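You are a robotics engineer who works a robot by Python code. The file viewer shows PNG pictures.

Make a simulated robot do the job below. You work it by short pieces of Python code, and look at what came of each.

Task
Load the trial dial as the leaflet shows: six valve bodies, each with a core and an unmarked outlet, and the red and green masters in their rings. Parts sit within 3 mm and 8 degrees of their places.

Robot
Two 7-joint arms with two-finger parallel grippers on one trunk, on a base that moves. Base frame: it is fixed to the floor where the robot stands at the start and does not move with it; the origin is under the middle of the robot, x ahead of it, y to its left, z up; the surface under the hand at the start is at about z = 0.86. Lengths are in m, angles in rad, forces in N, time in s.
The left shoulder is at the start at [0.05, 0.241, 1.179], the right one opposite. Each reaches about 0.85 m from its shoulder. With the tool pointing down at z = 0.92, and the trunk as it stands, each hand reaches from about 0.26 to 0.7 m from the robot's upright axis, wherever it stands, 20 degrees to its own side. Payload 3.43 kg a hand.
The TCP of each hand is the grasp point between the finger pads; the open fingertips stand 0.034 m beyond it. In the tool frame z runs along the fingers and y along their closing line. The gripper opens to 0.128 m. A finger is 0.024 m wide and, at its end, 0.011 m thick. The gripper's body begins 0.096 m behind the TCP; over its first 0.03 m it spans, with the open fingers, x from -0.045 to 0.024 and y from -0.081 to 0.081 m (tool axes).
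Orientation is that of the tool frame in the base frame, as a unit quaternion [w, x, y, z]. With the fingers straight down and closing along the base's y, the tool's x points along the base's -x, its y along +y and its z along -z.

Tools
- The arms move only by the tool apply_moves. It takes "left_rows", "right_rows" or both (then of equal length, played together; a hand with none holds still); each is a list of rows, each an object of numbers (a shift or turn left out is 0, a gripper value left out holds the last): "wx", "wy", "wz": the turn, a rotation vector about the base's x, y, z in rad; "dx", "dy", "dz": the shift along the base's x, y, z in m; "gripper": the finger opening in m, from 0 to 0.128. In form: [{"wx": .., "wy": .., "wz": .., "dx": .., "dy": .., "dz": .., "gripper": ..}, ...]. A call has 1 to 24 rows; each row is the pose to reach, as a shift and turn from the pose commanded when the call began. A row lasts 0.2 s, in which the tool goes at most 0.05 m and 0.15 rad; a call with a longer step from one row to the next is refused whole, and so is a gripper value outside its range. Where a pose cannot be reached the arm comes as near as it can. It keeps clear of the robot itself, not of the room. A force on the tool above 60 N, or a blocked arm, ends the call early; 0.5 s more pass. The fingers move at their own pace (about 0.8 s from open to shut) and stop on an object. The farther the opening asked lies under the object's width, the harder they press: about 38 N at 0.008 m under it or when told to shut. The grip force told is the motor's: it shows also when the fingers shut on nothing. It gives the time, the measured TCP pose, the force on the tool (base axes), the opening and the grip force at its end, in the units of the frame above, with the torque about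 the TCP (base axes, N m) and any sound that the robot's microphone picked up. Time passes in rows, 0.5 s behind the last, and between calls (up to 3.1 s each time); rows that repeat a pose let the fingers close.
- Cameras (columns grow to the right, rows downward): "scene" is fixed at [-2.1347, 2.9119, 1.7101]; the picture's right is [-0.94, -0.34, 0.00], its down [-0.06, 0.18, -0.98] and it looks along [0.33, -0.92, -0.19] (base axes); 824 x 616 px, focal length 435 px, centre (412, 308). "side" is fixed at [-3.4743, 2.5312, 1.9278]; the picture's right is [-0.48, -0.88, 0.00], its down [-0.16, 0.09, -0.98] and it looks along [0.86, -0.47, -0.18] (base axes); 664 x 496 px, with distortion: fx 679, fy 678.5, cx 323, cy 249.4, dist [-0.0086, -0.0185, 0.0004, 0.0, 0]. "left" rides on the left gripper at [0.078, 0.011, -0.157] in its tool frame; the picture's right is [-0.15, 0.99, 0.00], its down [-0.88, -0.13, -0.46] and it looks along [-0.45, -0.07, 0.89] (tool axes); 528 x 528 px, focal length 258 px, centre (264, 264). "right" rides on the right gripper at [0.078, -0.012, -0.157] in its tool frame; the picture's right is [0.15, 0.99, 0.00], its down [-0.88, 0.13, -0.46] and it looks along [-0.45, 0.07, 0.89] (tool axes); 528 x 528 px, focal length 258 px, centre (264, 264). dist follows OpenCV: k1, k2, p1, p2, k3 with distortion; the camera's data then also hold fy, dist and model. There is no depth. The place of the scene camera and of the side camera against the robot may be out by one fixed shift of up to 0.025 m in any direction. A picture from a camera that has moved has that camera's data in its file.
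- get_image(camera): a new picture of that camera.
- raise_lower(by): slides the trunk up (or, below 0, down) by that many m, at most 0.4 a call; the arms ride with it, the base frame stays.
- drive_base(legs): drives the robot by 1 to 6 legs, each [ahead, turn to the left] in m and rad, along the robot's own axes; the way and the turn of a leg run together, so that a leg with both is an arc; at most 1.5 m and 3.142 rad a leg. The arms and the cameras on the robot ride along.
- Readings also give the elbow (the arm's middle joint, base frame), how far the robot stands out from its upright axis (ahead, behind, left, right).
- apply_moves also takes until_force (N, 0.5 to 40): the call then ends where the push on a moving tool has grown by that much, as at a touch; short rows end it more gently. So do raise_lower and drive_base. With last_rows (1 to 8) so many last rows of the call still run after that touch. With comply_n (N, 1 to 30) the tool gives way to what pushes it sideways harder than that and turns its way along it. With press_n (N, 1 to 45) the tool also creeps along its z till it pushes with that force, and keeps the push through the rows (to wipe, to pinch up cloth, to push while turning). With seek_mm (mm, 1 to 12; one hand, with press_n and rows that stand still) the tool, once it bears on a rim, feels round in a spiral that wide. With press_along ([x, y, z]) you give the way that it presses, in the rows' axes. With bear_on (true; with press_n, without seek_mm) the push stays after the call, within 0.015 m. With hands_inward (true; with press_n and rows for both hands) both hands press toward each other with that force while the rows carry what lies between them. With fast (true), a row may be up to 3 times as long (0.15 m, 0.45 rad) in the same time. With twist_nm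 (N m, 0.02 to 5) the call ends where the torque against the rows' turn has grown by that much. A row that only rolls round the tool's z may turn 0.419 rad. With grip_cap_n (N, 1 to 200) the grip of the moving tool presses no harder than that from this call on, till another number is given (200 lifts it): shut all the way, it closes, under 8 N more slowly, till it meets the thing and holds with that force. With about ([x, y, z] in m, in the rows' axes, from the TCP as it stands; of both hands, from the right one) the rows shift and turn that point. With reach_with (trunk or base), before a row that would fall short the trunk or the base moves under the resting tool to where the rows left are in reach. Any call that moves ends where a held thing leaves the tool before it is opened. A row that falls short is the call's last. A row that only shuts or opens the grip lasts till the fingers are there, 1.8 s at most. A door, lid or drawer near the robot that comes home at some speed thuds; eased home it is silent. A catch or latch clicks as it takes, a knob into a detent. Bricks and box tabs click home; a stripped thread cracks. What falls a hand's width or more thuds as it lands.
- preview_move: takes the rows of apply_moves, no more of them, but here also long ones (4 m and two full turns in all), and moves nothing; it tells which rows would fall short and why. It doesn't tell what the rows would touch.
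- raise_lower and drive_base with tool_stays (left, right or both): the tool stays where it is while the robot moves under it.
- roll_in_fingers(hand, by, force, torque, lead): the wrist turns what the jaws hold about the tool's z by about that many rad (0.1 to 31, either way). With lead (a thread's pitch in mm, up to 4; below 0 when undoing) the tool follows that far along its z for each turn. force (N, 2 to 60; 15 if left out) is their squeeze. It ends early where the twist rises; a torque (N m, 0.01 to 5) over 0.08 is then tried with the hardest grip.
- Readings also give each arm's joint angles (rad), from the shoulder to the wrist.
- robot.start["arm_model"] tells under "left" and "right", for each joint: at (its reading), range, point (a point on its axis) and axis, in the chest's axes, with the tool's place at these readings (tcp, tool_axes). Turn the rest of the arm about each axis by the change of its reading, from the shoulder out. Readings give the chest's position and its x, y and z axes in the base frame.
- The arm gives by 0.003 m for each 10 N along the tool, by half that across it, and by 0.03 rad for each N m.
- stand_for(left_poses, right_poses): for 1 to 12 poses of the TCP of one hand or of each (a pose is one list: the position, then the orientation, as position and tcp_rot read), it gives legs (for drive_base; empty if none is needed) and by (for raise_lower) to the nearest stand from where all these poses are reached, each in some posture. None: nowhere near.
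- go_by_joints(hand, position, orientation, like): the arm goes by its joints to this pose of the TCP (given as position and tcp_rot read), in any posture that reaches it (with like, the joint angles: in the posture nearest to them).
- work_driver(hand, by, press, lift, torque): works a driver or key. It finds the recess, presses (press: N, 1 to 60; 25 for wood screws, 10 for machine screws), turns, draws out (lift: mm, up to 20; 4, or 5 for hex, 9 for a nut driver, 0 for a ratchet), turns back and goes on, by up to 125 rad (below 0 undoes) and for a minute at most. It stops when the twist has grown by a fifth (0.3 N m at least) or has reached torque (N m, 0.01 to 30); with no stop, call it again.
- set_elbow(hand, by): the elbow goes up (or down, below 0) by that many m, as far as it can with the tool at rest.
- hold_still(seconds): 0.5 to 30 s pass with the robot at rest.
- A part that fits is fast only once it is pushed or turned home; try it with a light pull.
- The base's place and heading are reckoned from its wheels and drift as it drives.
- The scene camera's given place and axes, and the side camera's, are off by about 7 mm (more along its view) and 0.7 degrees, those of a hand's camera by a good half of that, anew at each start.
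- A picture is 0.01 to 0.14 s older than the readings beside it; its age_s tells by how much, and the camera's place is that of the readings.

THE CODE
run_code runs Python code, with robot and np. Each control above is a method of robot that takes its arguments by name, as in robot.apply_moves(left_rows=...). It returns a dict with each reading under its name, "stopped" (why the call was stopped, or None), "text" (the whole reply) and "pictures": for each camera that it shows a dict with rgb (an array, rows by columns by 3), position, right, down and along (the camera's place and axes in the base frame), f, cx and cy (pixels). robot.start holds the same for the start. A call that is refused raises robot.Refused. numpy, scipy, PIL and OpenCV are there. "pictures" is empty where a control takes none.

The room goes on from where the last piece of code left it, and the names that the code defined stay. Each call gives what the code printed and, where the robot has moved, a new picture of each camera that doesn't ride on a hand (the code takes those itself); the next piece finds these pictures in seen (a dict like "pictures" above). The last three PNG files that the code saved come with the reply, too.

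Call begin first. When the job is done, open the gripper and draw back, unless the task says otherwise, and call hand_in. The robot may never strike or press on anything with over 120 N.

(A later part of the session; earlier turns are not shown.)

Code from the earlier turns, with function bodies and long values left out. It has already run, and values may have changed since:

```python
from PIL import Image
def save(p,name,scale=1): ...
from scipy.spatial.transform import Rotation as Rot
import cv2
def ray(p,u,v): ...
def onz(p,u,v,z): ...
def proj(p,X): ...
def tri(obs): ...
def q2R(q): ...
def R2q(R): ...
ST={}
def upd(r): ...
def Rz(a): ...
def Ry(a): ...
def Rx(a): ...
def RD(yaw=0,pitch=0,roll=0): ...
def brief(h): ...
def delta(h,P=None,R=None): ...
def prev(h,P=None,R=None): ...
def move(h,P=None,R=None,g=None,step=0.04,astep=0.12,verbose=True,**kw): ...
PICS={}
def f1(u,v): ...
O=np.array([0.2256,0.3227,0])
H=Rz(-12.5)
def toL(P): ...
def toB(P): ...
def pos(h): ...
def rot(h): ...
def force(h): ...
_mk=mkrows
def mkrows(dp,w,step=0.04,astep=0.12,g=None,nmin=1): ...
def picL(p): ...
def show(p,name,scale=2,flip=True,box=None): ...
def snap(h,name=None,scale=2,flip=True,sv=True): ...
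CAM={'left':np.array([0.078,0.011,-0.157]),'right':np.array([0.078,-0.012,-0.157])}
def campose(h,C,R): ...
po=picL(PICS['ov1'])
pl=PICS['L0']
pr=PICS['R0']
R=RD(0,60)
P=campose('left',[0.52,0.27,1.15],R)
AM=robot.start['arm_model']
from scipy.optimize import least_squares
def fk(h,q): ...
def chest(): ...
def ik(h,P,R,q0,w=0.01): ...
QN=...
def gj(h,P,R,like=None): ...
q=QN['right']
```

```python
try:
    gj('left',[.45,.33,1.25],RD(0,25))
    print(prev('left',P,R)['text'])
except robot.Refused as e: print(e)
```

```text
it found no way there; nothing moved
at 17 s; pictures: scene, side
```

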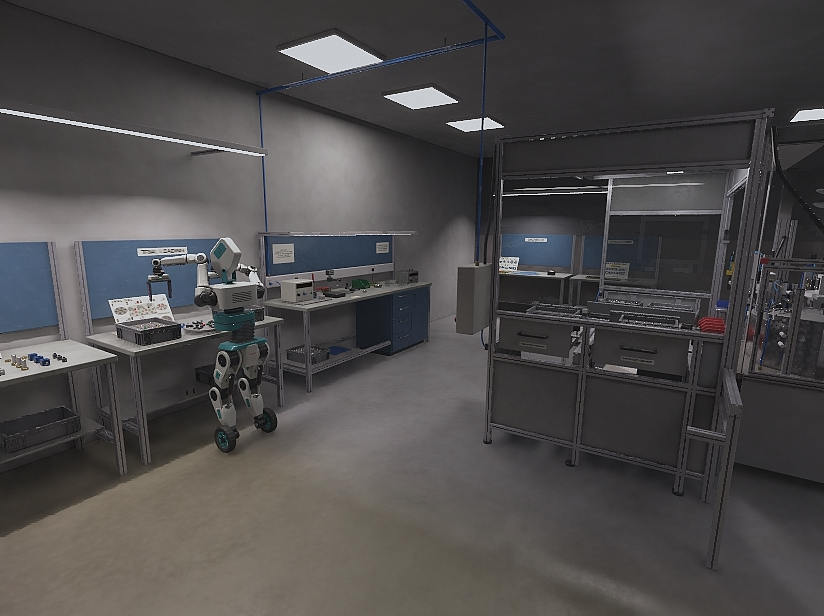

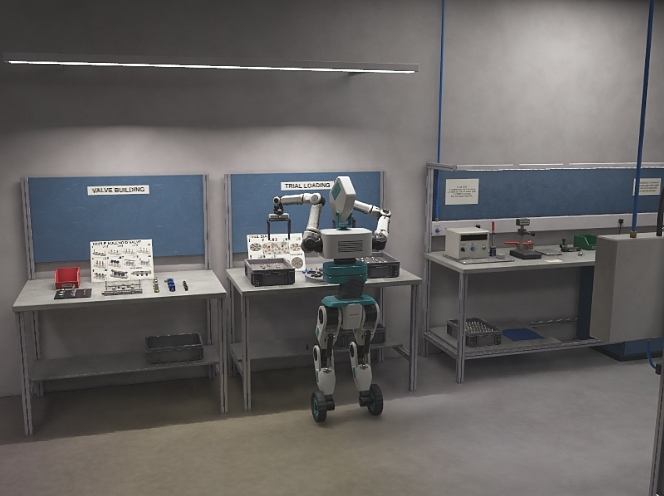

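```python
c=toL(ST['chest position'])
qa=np.array(ST['left_joint angles'])
qe=ik('left',np.array([.55,.33,1.28]),RD(0,50),QN['left'])[0]
way=[qa,np.array([2.2,0.1,1.2,1.3,0.3,1.0,1.2]),np.array([1.7,0.35,0,1.3,0,0.9,0]),np.array([1.9,0.7,-0.9,1.5,-0.9,1.0,-1.1]),qe]
path=[]
for a,b in zip(way[:-1],way[1:]):
    for t in [1/3,2/3,1]:
        q=a+(b-a)*t;p,r,pts=fk('left',q);path.append(q)
        print(q,'tcp',p+c,'z',r[:,2],'elb',pts[3]+c,'wr',pts[5]+c)
```

```text
[ 2.582  -0.1973  1.9407  1.5527  0.436   1.3133  1.9467] tcp [0.3447 0.5322 1.2177] z [-0.0374  0.2735 -0.9611] elb [0.2194 0.1986 1.4344] wr [0.3535 0.4676 1.4445]
[ 2.391  -0.0487  1.5703  1.4263  0.368   1.1567  1.5733] tcp [0.2487 0.6686 1.277 ] z [-0.2785  0.559  -0.781 ] elb [0.2619 0.246  1.4047] wr [0.3144 0.5367 1.4613]
[2.2 0.1 1.2 1.3 0.3 1.  1.2] tcp [0.1526 0.7311 1.3985] z [-0.59    0.709  -0.3863] elb [0.2937 0.2906 1.3638] wr [0.2919 0.5637 1.4897]
[2.0333 0.1833 0.8    1.3    0.2    0.9667 0.8   ] tcp [0.0815 0.6566 1.539 ] z [-0.843   0.5362  0.0428] elb [0.3143 0.3118 1.3248] wr [0.2804 0.5301 1.5289]
[1.8667 0.2667 0.4    1.3    0.1    0.9333 0.4   ] tcp [0.113  0.5118 1.6604] z [-0.8623  0.2059  0.4627] elb [0.3288 0.3304 1.2816] wr [0.3165 0.4632 1.5512]
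[1.7  0.35 0.   1.3  0.   0.9  0.  ] tcp [0.2384 0.334  1.7007] z [-0.6523 -0.2019  0.7306] elb [0.3362 0.3475 1.2348] wr [0.3924 0.3816 1.5283]
[ 1.7667  0.4667 -0.3     1.3667 -0.3     0.9333 -0.3667] tcp [0.2615 0.1743 1.674 ] z [-0.48   -0.6815  0.5524] elb [0.3204 0.3755 1.2506] wr [0.3748 0.3351 1.5436]
[ 1.8333  0.5833 -0.6     1.4333 -0.6     0.9667 -0.7333] tcp [0.3404 0.0715 1.5924] z [-0.1509 -0.9569  0.2482] elb [0.3015 0.4026 1.2622] wr [0.3761 0.2974 1.5339]
[ 1.9  0.7 -0.9  1.5 -0.9  1.  -1.1] tcp [0.4454 0.0481 1.4819] z [ 0.2261 -0.9699 -0.0901] elb [0.2798 0.429  1.2691] wr [0.392  0.277  1.5032]
[ 1.9798  0.8255 -1.0791  1.5895 -1.1794  1.1556 -1.5502] tcp [0.5013 0.1064 1.3943] z [ 0.5053 -0.77   -0.3895] elb [0.2509 0.4571 1.2749] wr [0.3821 0.2881 1.4863]
[ 2.0595  0.951  -1.2583  1.679  -1.4587  1.3112 -2.0004] tcp [0.5414 0.2081 1.3261] z [ 0.7034 -0.4161 -0.5762] elb [0.2196 0.4825 1.2747] wr [0.3754 0.3063 1.4622]
[ 2.1393  1.0766 -1.4374  1.7685 -1.7381  1.4667 -2.4506] tcp [0.55 0.33 1.28] z [ 0.766   0.     -0.6429] elb [0.187  0.5047 1.2683] wr [0.3692 0.3299 1.4317]
at 17 s; pictures: none, as the robot has not moved
```

```python
move('right',[0.45,-0.33,1.16],RD(0,0))
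snap('right','R1')
for q in path[1::2]:
    p,r,pts=fk('left',q)
    try: gj('left',p+toL(ST['chest position']),r,like=q)
    except robot.Refused as e: print(e);break
    if ST['stopped']: break
```

```text
right p=[ 0.4515 -0.33    1.1572] gap=0.128 gf=0.1 F=[-0.2, -0.5, -0.4] T=[0.0, -0.01, 0.01] stop=None err [-1.5267 -0.0061  2.8   ] [-0.1264  0.1014  0.1298]
left p=[0.2506 0.6709 1.2752] gap=0.128 gf=0.2 F=[-0.5, -0.1, 0.0] T=[0.04, -0.01, 0.01] stop=None [2.351, -0.047, 1.522, 1.426, 0.433, 1.173, 1.531] [0.2689 0.2472 1.3987]
left p=[0.0824 0.6555 1.5397] gap=0.128 gf=0.1 F=[0.0, 0.6, -0.2] T=[-0.01, -0.02, 0.02] stop=None [2.19, 0.059, 1.051, 1.306, -0.208, 0.967, 1.047] [0.2976 0.2789 1.3649]
it found no way there; nothing moved
at 23 s; pictures: scene, side, R1.png
```

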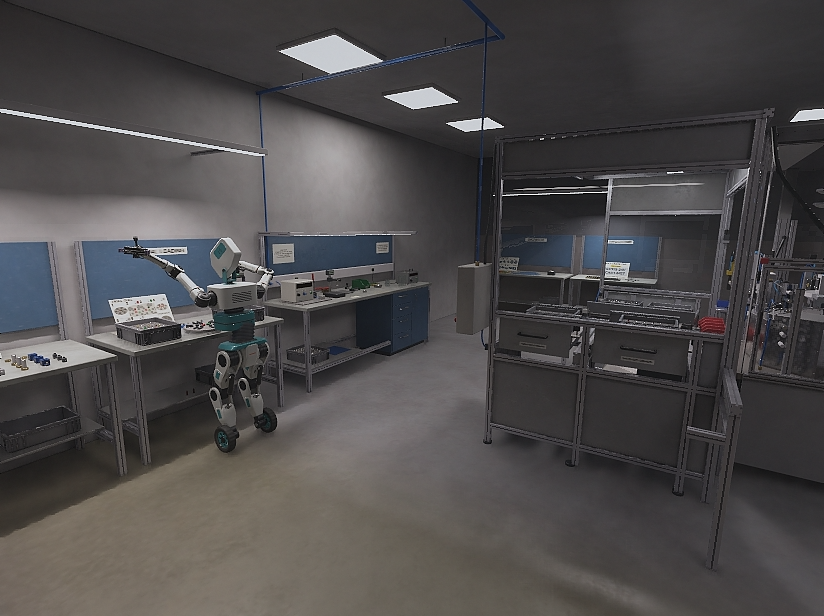

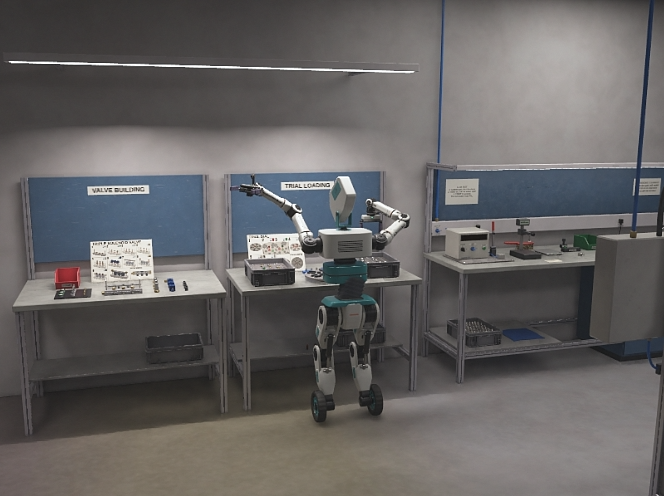

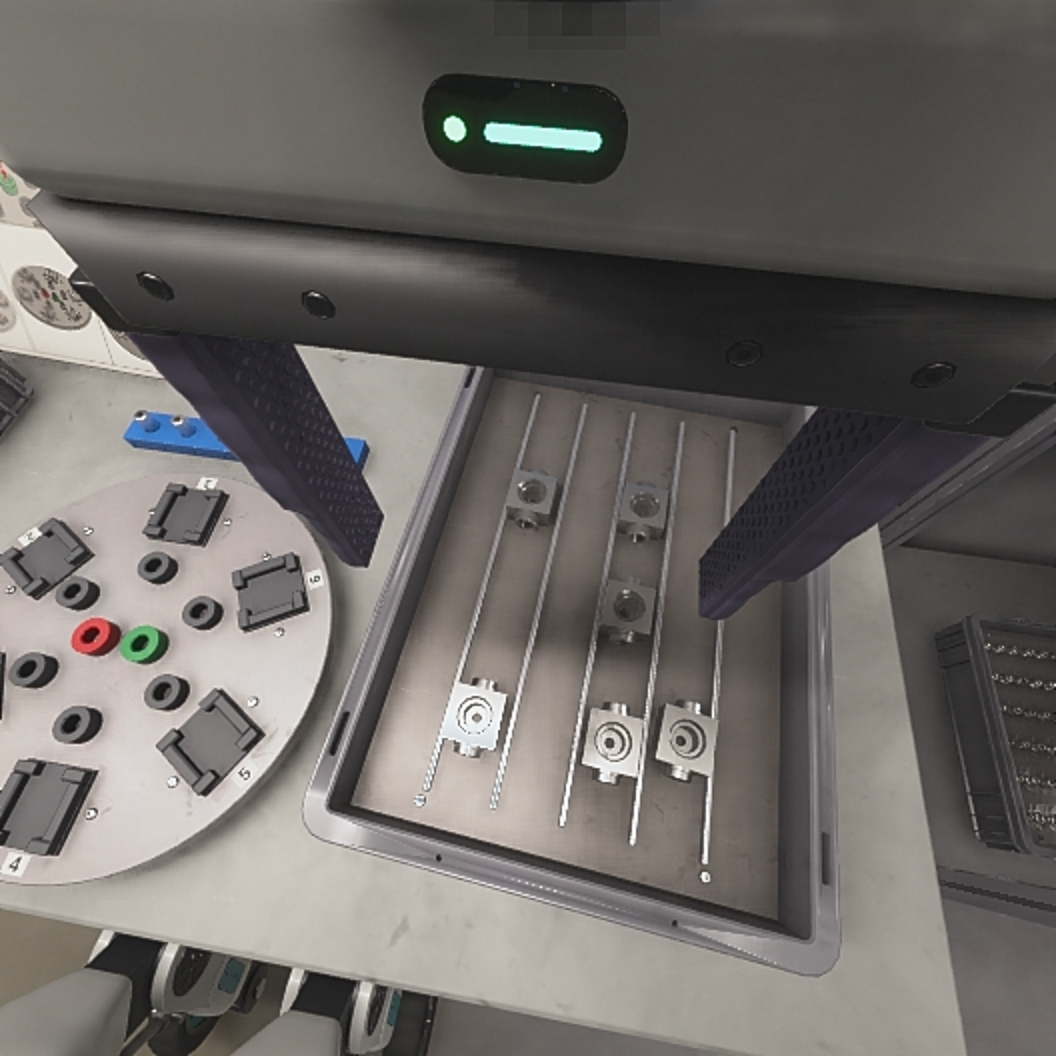

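```python
c=toL(ST['chest position'])
qa=np.array(ST['left_joint angles'])
way=[qa,np.array([1.7,0.35,0.5,1.1,0.0,0.5,0.5]),np.array([1.5,0.5,-0.2,1.1,-0.5,0.4,-0.3]),np.array([1.8,0.8,-1.0,1.3,-1.2,0.8,-1.3]),qe]
path=[]
for a,b in zip(way[:-1],way[1:]):
    for t in [1/2,1]:
        q=a+(b-a)*t;p,r,pts=fk('left',q);path.append(q)
        print(q,'tcp',p+c,'z',r[:,2],'elb',pts[3]+c,'wr',pts[5]+c)
for q in path:
    p,r,pts=fk('left',q)
    if (p+c)[0]>0.75 or (p+c)[2]<1.25: print('skip');break
    try: gj('left',p+toL(ST['chest position']),r,like=q)
    except robot.Refused as e: print(e);break
    if ST['stopped']: break
```

```text
[ 1.945   0.2045  0.7755  1.203  -0.104   0.7335  0.7735] tcp [0.1682 0.653  1.6294] z [-0.6981  0.5187  0.4936] elb [0.3249 0.3178 1.3004] wr [0.333  0.5306 1.5129]
[1.7  0.35 0.5  1.1  0.   0.5  0.5 ] tcp [0.334  0.6296 1.6692] z [-0.3032  0.4401  0.8452] elb [0.3335 0.3565 1.2317] wr [0.4056 0.5257 1.4698]
[ 1.6    0.425  0.15   1.1   -0.25   0.45   0.1  ] tcp [0.4436 0.4827 1.6998] z [-0.0166  0.0519  0.9985] elb [0.3307 0.3718 1.2052] wr [0.4475 0.4704 1.4642]
[ 1.5  0.5 -0.2  1.1 -0.5  0.4 -0.3] tcp [0.5833 0.35   1.6305] z [ 0.3444 -0.2764  0.8972] elb [0.3248 0.3864 1.1774] wr [0.5021 0.4152 1.4187]
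[ 1.65  0.65 -0.6   1.2  -0.85  0.6  -0.8 ] tcp [0.5818 0.2059 1.5816] z [ 0.4409 -0.7144  0.5434] elb [0.3016 0.4199 1.2138] wr [0.4778 0.3746 1.4533]
[ 1.8  0.8 -1.   1.3 -1.2  0.8 -1.3] tcp [0.63   0.1843 1.4418] z [ 0.6813 -0.7319 -0.0077] elb [0.2697 0.452  1.2396] wr [0.4693 0.357  1.4436]
[ 1.9696  0.9383 -1.2187  1.5342 -1.469   1.1334 -1.8753] tcp [0.5947 0.2255 1.3473] z [ 0.7584 -0.4821 -0.4386] elb [0.2302 0.4802 1.2607] wr [0.4157 0.3392 1.4508]
[ 2.1393  1.0766 -1.4374  1.7685 -1.7381  1.4667 -2.4506] tcp [0.5502 0.33   1.2798] z [ 0.766   0.     -0.6429] elb [0.1872 0.5048 1.2681] wr [0.3694 0.33   1.4315]
left p=[0.169  0.6541 1.6299] gap=0.128 gf=0.0 F=[-0.6, -0.1, 0.2] T=[0.0, 0.02, 0.01] stop=None [2.108, 0.077, 1.065, 1.204, -0.614, 0.817, 1.059] [0.3069 0.2789 1.3442]
left p=[0.3331 0.6306 1.669 ] gap=0.128 gf=0.1 F=[0.3, 0.0, -0.3] T=[0.04, 0.01, 0.02] stop=None [2.574, 0.099, 2.11, 1.107, -2.166, 1.34, 1.035] [0.2232 0.2897 1.4334]
left p=[0.4442 0.4829 1.7021] gap=0.128 gf=0.0 F=[0.4, -0.2, 0.0] T=[0.01, 0.02, 0.02] stop=None [2.314, -0.089, 1.778, 1.096, -2.248, 1.307, 0.454] [0.2811 0.2343 1.3862]
left p=[0.5824 0.3494 1.6335] gap=0.128 gf=0.2 F=[-0.4, 0.6, -0.5] T=[0.01, 0.01, 0.0] stop=None [1.984, -0.206, 1.428, 1.093, -2.325, 1.267, -0.124] [0.3311 0.1997 1.3019]
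left p=[0.5816 0.2082 1.5833] gap=0.128 gf=0.1 F=[-0.4, -0.1, 0.0] T=[-0.01, -0.02, 0.02] stop=None [1.644, 0.632, -0.569, 1.192, -0.887, 0.614, -0.789] [0.3065 0.4174 1.2108]
left p=[0.629  0.1854 1.4409] gap=0.128 gf=0.1 F=[-1.0, -0.5, 0.5] T=[-0.01, 0.01, 0.02] stop=None [1.869, 0.834, -1.129, 1.307, -1.093, 0.745, -1.337] [0.2572 0.4582 1.2511]
left p=[0.5947 0.2254 1.3487] gap=0.128 gf=0.0 F=[-0.1, -0.4, 0.2] T=[0.0, -0.02, -0.02] stop=None [1.963, 0.944, -1.216, 1.548, -1.478, 1.124, -1.871] [0.2293 0.4827 1.2605]
left p=[0.5502 0.3313 1.2818] gap=0.128 gf=0.1 F=[-0.4, 0.2, -0.4] T=[-0.02, 0.01, 0.0] stop=None [2.149, 1.073, -1.445, 1.761, -1.733, 1.468, -2.459] [0.1905 0.5046 1.2714]
at 38 s; pictures: scene, side
```

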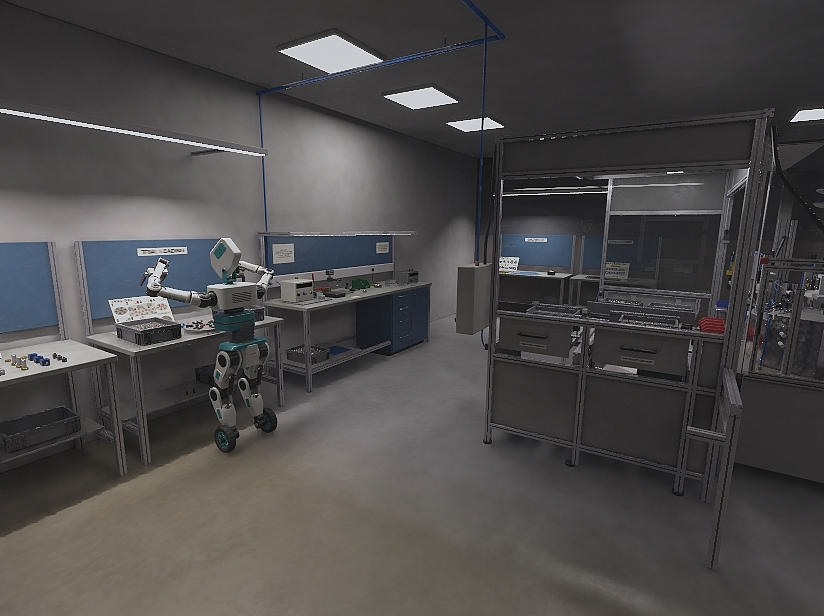

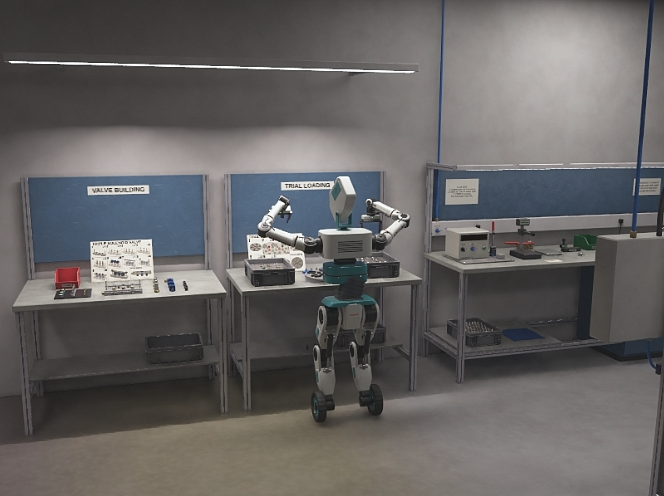

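```python
R=RD(0,55);P=campose('left',[0.54,0.27,1.16],R);print(P)
move('left',P,R)
snap('left','LF1')
```

```text
[0.7133 0.259  1.1338]
left p=[0.7123 0.2623 1.1334] gap=0.128 gf=0.0 F=[-0.3, -0.3, 0.5] T=[0.0, 0.0, -0.01] stop=None err [ 1.0312 -3.2904  0.4424] [ 0.5774 -0.0534 -0.1612]
at 40 s; pictures: scene, side, LF1.png
```

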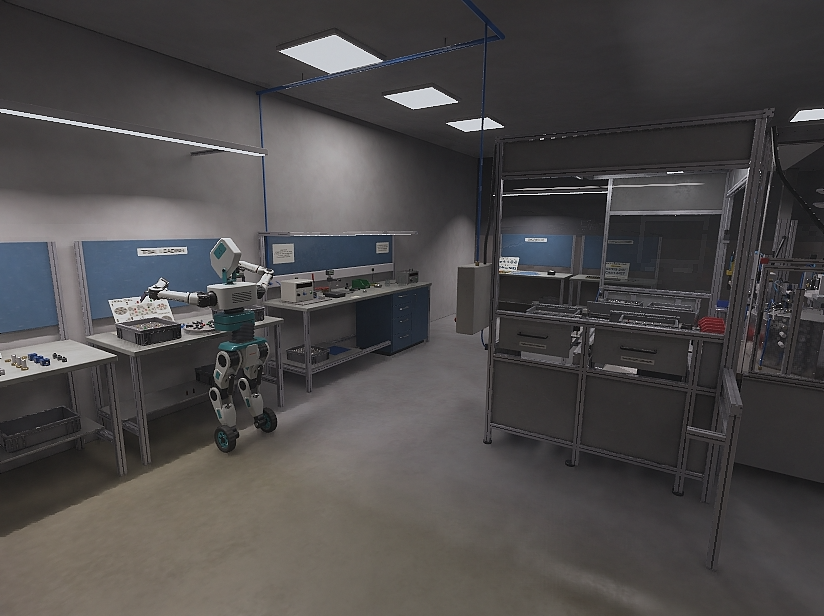

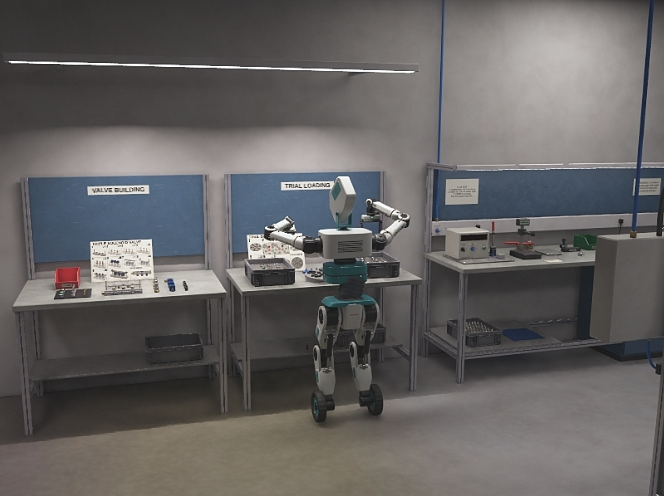

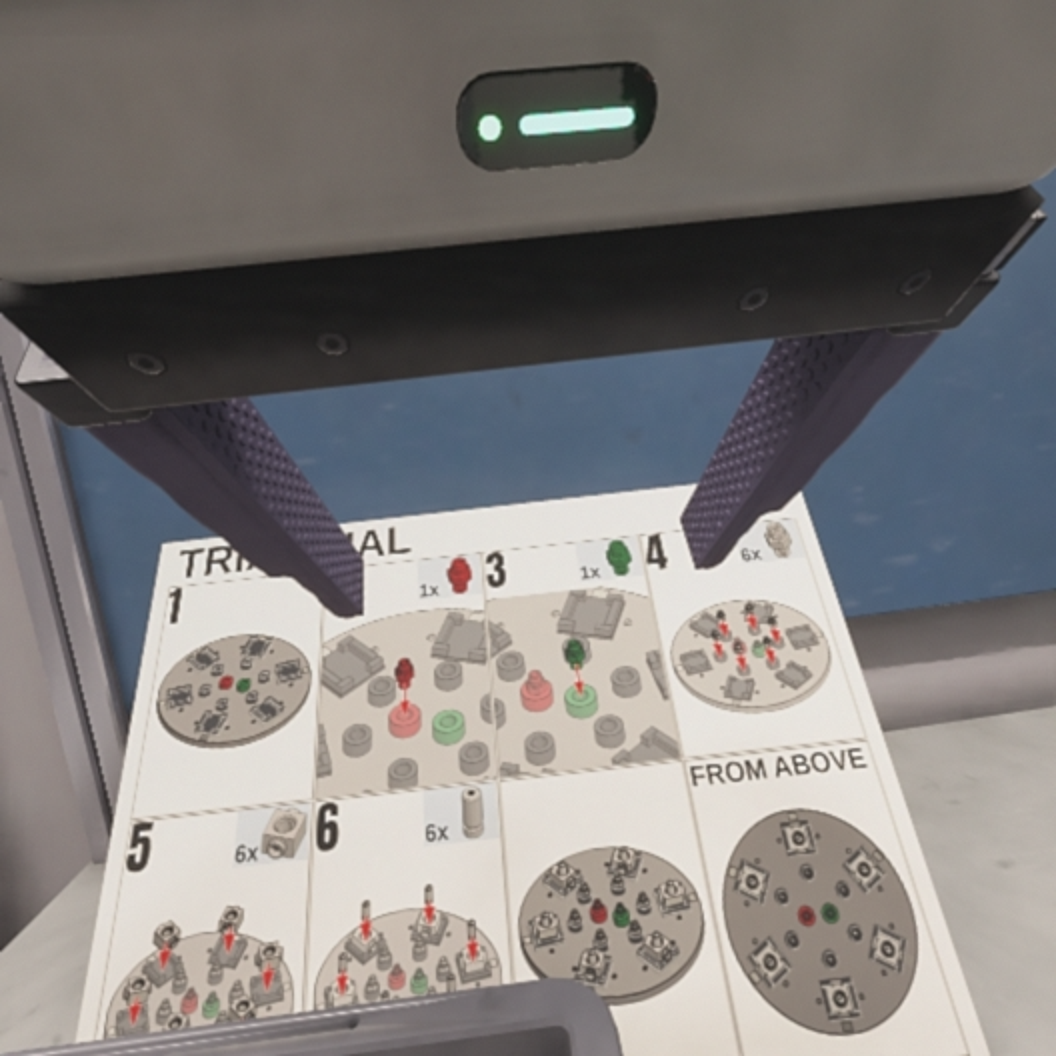

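```python
p1=PICS['LF1']
print('TL',tri([(po,*f1(366,472)),(p1,*f1(163,543))]))
print('red icon',tri([(po,*f1(503,492)),(p1,*f1(459,574))]))
print('outlet icon',tri([(po,*f1(655,479)),(p1,*f1(778,538))]))
print('core icon',tri([(po,*f1(507,590)),(p1,*f1(472,812))]))
print('above',tri([(po,*f1(641,632)),(p1,*f1(818,914))]))
print('bin corner',tri([(po,*f1(538,622)),(p1,*f1(570,980))]))
def rect(p,origin,ex,ey,w,h,res):
    xs=np.arange(0,w,res);ys=np.arange(0,h,res)
    X=np.array(origin)+xs[None,:,None]*np.array(ex)+ys[:,None,None]*np.array(ey)
    uv=proj(p,X.reshape(-1,3)).reshape(len(ys),len(xs),2).astype(np.float32)-0.5
    return cv2.remap(p['rgb'],uv[...,0],uv[...,1],cv2.INTER_CUBIC)
show(p1,'c1',5,True,box=(40,0,280,150))
show(p1,'c2',5,True,box=(240,0,480,150))
```

```text
TL (array([0.8776, 0.4823, 1.1309]), [array([-0.0093, -0.0502]), array([0.0074, 0.0631])])
red icon (array([0.8838, 0.2993, 1.0842]), [array([0.6415, 0.5093]), array([-1.3872, -1.0439])])
outlet icon (array([0.8519, 0.0931, 1.0893]), [array([0.0328, 0.3977]), array([-0.2309, -0.8087])])
core icon (array([0.7994, 0.3019, 0.9712]), [array([ 0.8566, -0.1516]), array([-2.0875,  0.5252])])
above (array([0.7562, 0.1351, 0.9184]), [array([ 0.1425, -0.2007]), array([-0.3225,  0.5625])])
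bin corner (array([0.6988, 0.2615, 0.9744]), [array([ 1.875 , -0.6278]), array([-5.6534,  2.9319])])
at 40 s; pictures: c1.png, c2.png
```

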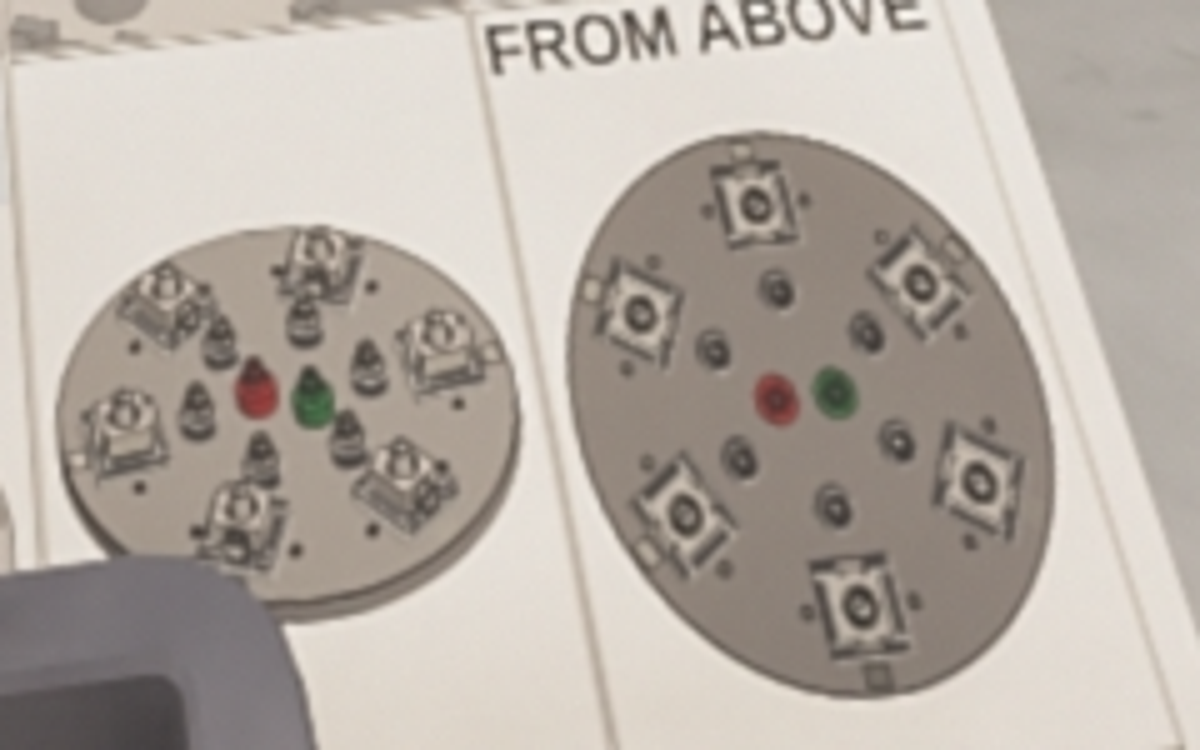

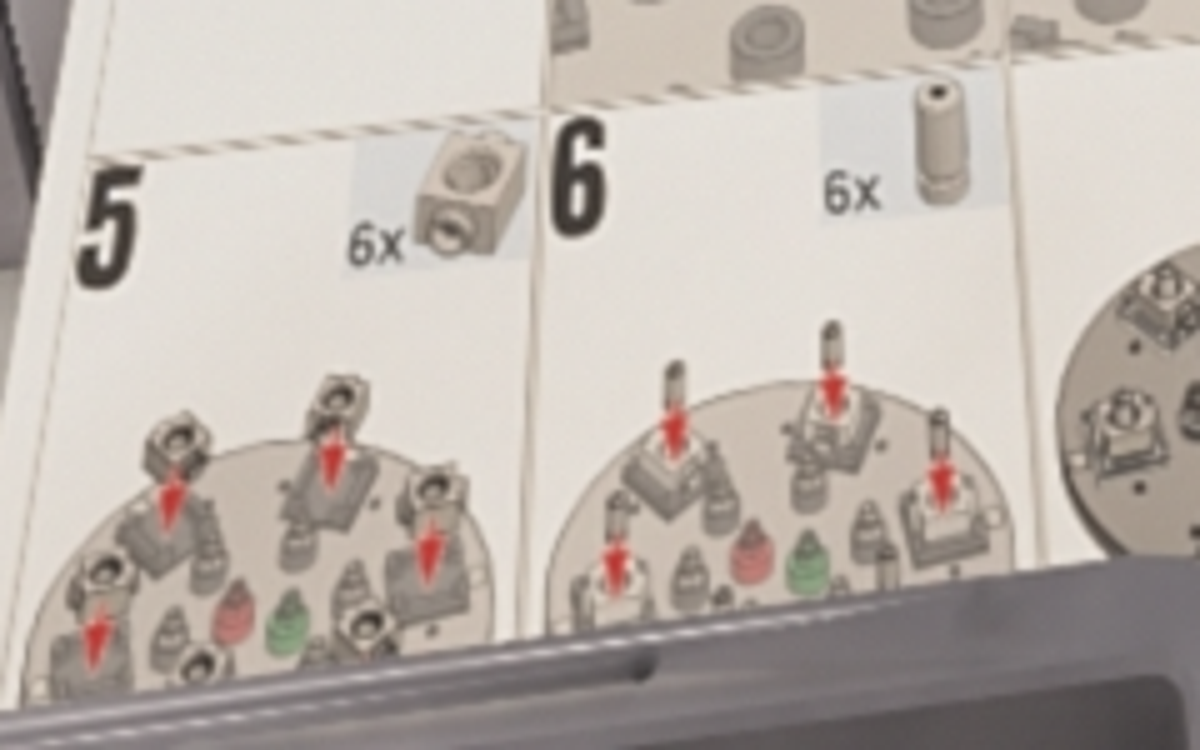

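```python
R=RD(0,35);P=campose('left',[0.60,0.32,1.2],R);print(P,prev('left',P,R)['text'])
move('left',P,R)
p2=snap('left','LF2',sv=False)
R=RD(0,58);P=campose('left',[0.585,0.15,1.08],R);print(P)
move('left',[0.69,0.15,1.12],RD(0,50))
move('left',P,R)
p3=snap('left','LF3',sv=False)
show(p2,'c1',3,True,box=(80,0,480,240))
show(p3,'c2',2.5,True,box=(40,0,500,300))
```

```text
[0.7539 0.309  1.1161] every row is in reach
left p=[0.7556 0.3056 1.1149] gap=0.128 gf=0.0 F=[0.8, 0.3, -0.2] T=[0.01, 0.0, 0.03] stop=None err [-1.6253  3.4211  1.2321] [-0.0411  0.0061  0.6051]
[0.7595 0.139  1.063 ]
left p=[0.6898 0.1487 1.1203] gap=0.128 gf=0.0 F=[0.2, -0.6, -0.3] T=[0.03, 0.01, 0.02] stop=None err [ 0.2381  1.283  -0.3   ] [-0.1418  0.4361 -0.8914]
left p=[0.7575 0.1364 1.0642] gap=0.128 gf=0.0 F=[0.4, 1.1, -0.7] T=[-0.01, 0.02, 0.01] stop=None err [ 1.9417  2.6062 -1.2496] [ 0.0368 -0.2227  0.5048]
at 43 s; pictures: scene, side, c1.png, c2.png
```

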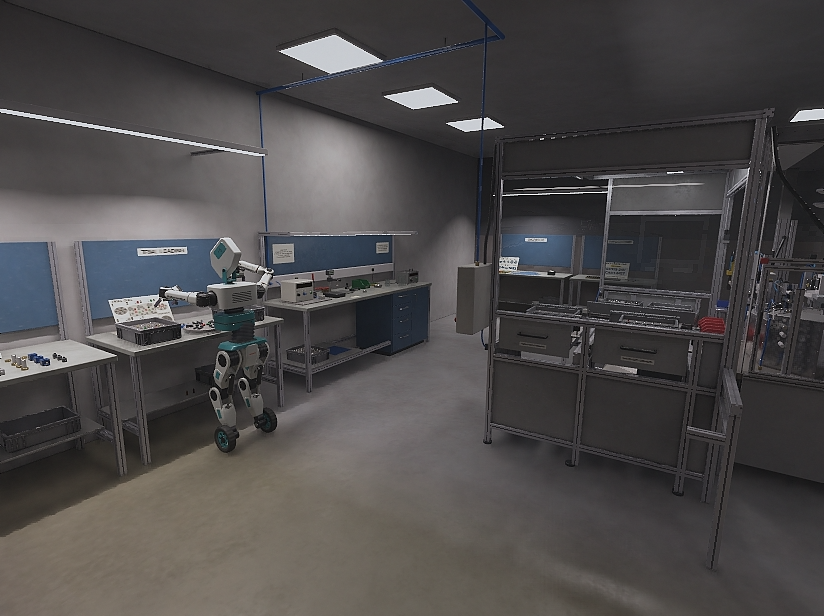

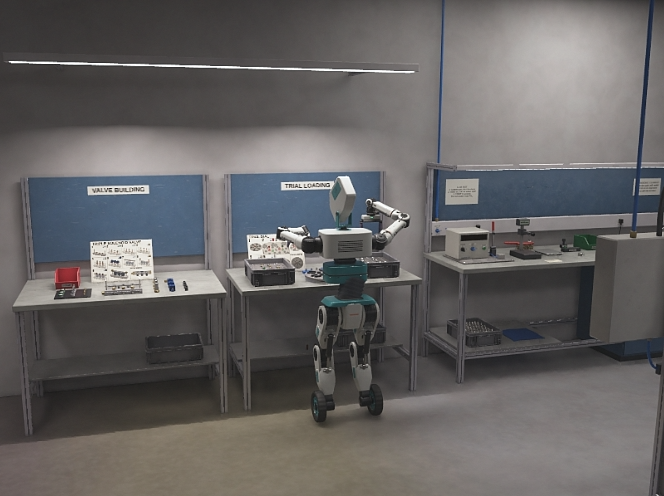

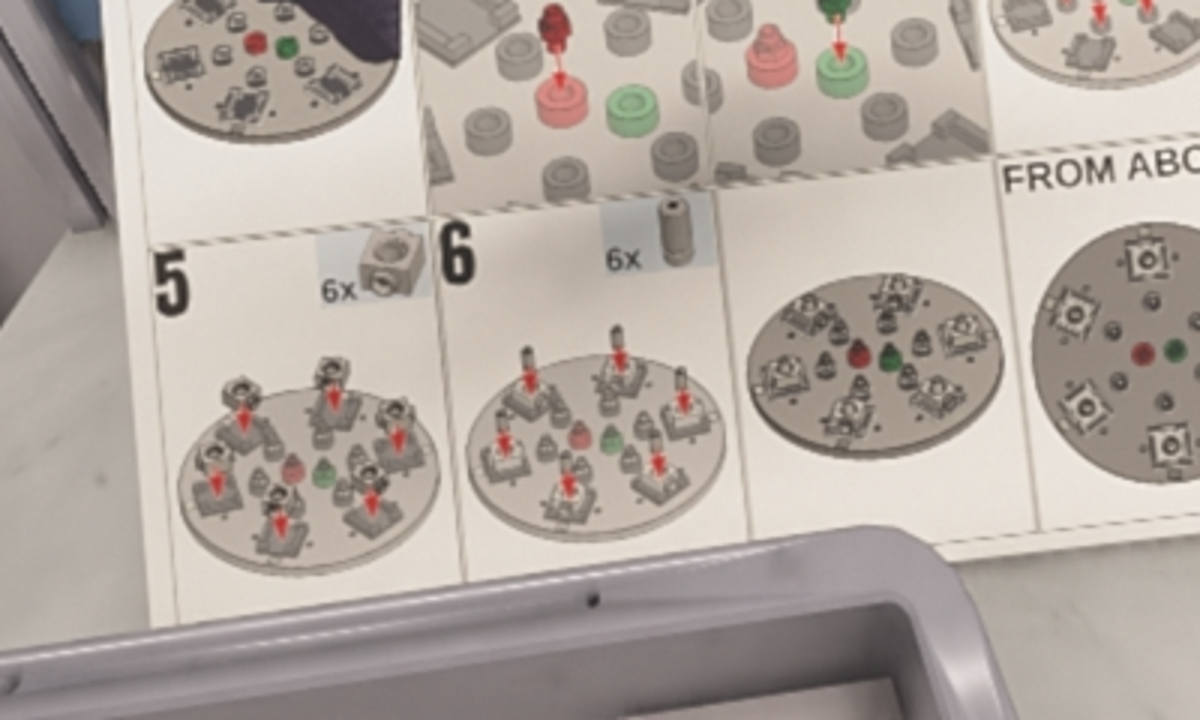

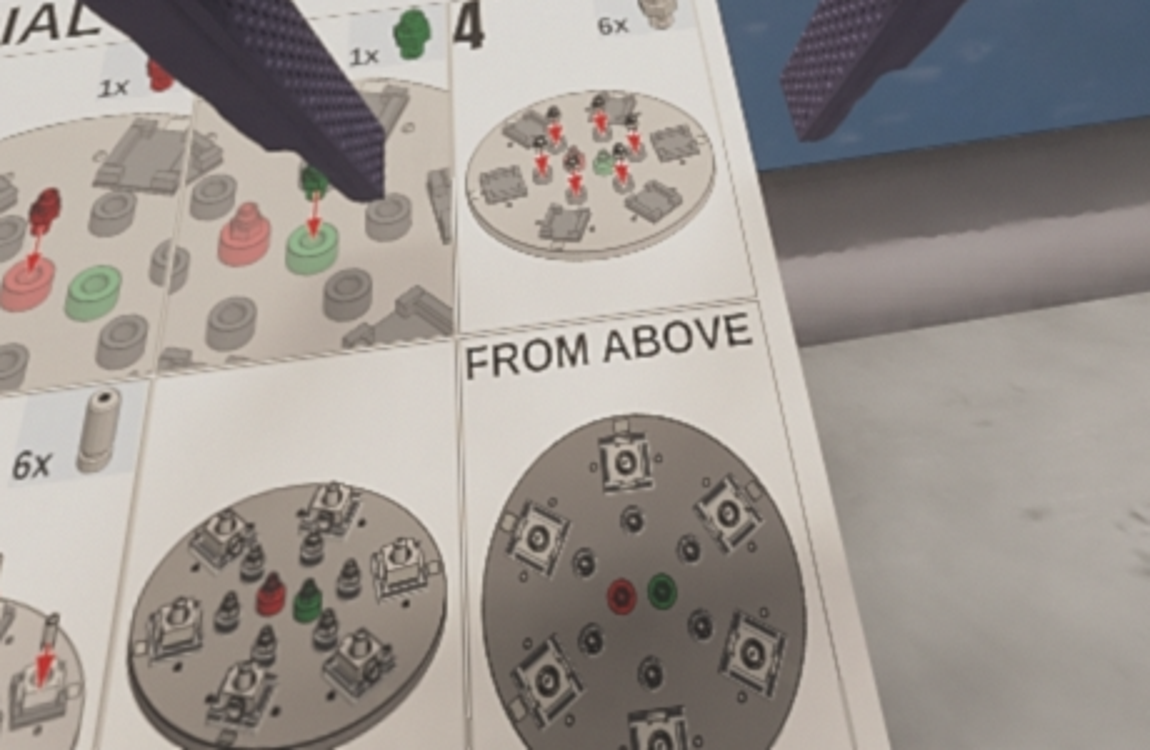

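```python
move('left',[0.66,0.1,1.12],RD(0,35))
move('left',[0.66,0.0,1.0],RD(0,20))
snap('left','D1')
move('left',[0.53,0.0,1.0],RD(0,0))
snap('left','D2')
move('left',[0.43,0.0,0.99],RD(0,0))
snap('left','D3')
print(ST['text'])
```

```text
left p=[0.6611 0.1015 1.1189] gap=0.128 gf=0.0 F=[0.4, -0.2, 0.1] T=[0.02, 0.01, 0.01] stop=None err [-1.1033 -1.4948  1.1   ] [-0.1556 -0.0064  0.2109]
left p=[ 0.6594 -0.0016  1.0041] gap=0.128 gf=0.0 F=[-0.2, 0.4, -0.6] T=[-0.02, 0.02, -0.02] stop=None err [ 0.6189  1.6223 -4.1   ] [ 0.1867 -0.164  -0.2237]
left p=[0.5289 0.0023 0.9978] gap=0.128 gf=0.1 F=[0.2, -0.8, -0.4] T=[0.06, 0.05, 0.0] stop=None err [ 1.0681 -2.3372  2.2   ] [-0.3667  0.1904  0.0159]
left p=[0.4287 0.0026 0.99  ] gap=0.128 gf=0.0 F=[0.4, -0.4, 0.5] T=[-0.01, 0.0, 0.0] stop=None err [ 1.2898 -2.5503  0.    ] [ 0.2029  0.2528 -0.0981]
time: 49.0
left_position: [0.6447, 0.2324, 0.99]
left_tcp_rot: [0.002, 0.108, 0.994, -0.002]
left_contact_force: [0.4, -0.4, 0.5]
left_torque: [-0.01, 0.0, 0.0]
left_finger_gap: 0.128
left_gripper_force: 0.0
left_joint angles: [1.672, 0.232, -1.545, 1.614, -1.473, 1.613, -1.754]
left_elbow: [0.6358, 0.5331, 1.212]
right_position: [0.5951, -0.0972, 1.1574]
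right_tcp_rot: [0.001, 0.11, 0.994, 0.001]
right_contact_force: [0.0, 0.3, 0.6]
right_torque: [0.01, 0.01, -0.01]
right_finger_gap: 0.128
right_gripper_force: 0.1
right_joint angles: [2.183, 0.949, -1.74, 1.546, -1.216, 1.904, -2.512]
right_elbow: [0.3292, -0.1923, 1.2879]
left joints allow a turn about the tool's z of: [1.222, -5.411]
trunk travel left (down, up): [-0.35, 0.051]
robot x, y, heading: [0.2213, 0.3237, -0.216]
stands out: [0.499, 0.28, 0.346, 0.547]
chest position: [0.2251, 0.3244, 1.1783]
chest axes: [[0.9762, -0.2167, -0.0001], [0.2167, 0.9762, -0.0001], [0.0001, 0.0, 1.0]]
at 49 s; pictures: scene, side, D1.png, D2.png, D3.png
```

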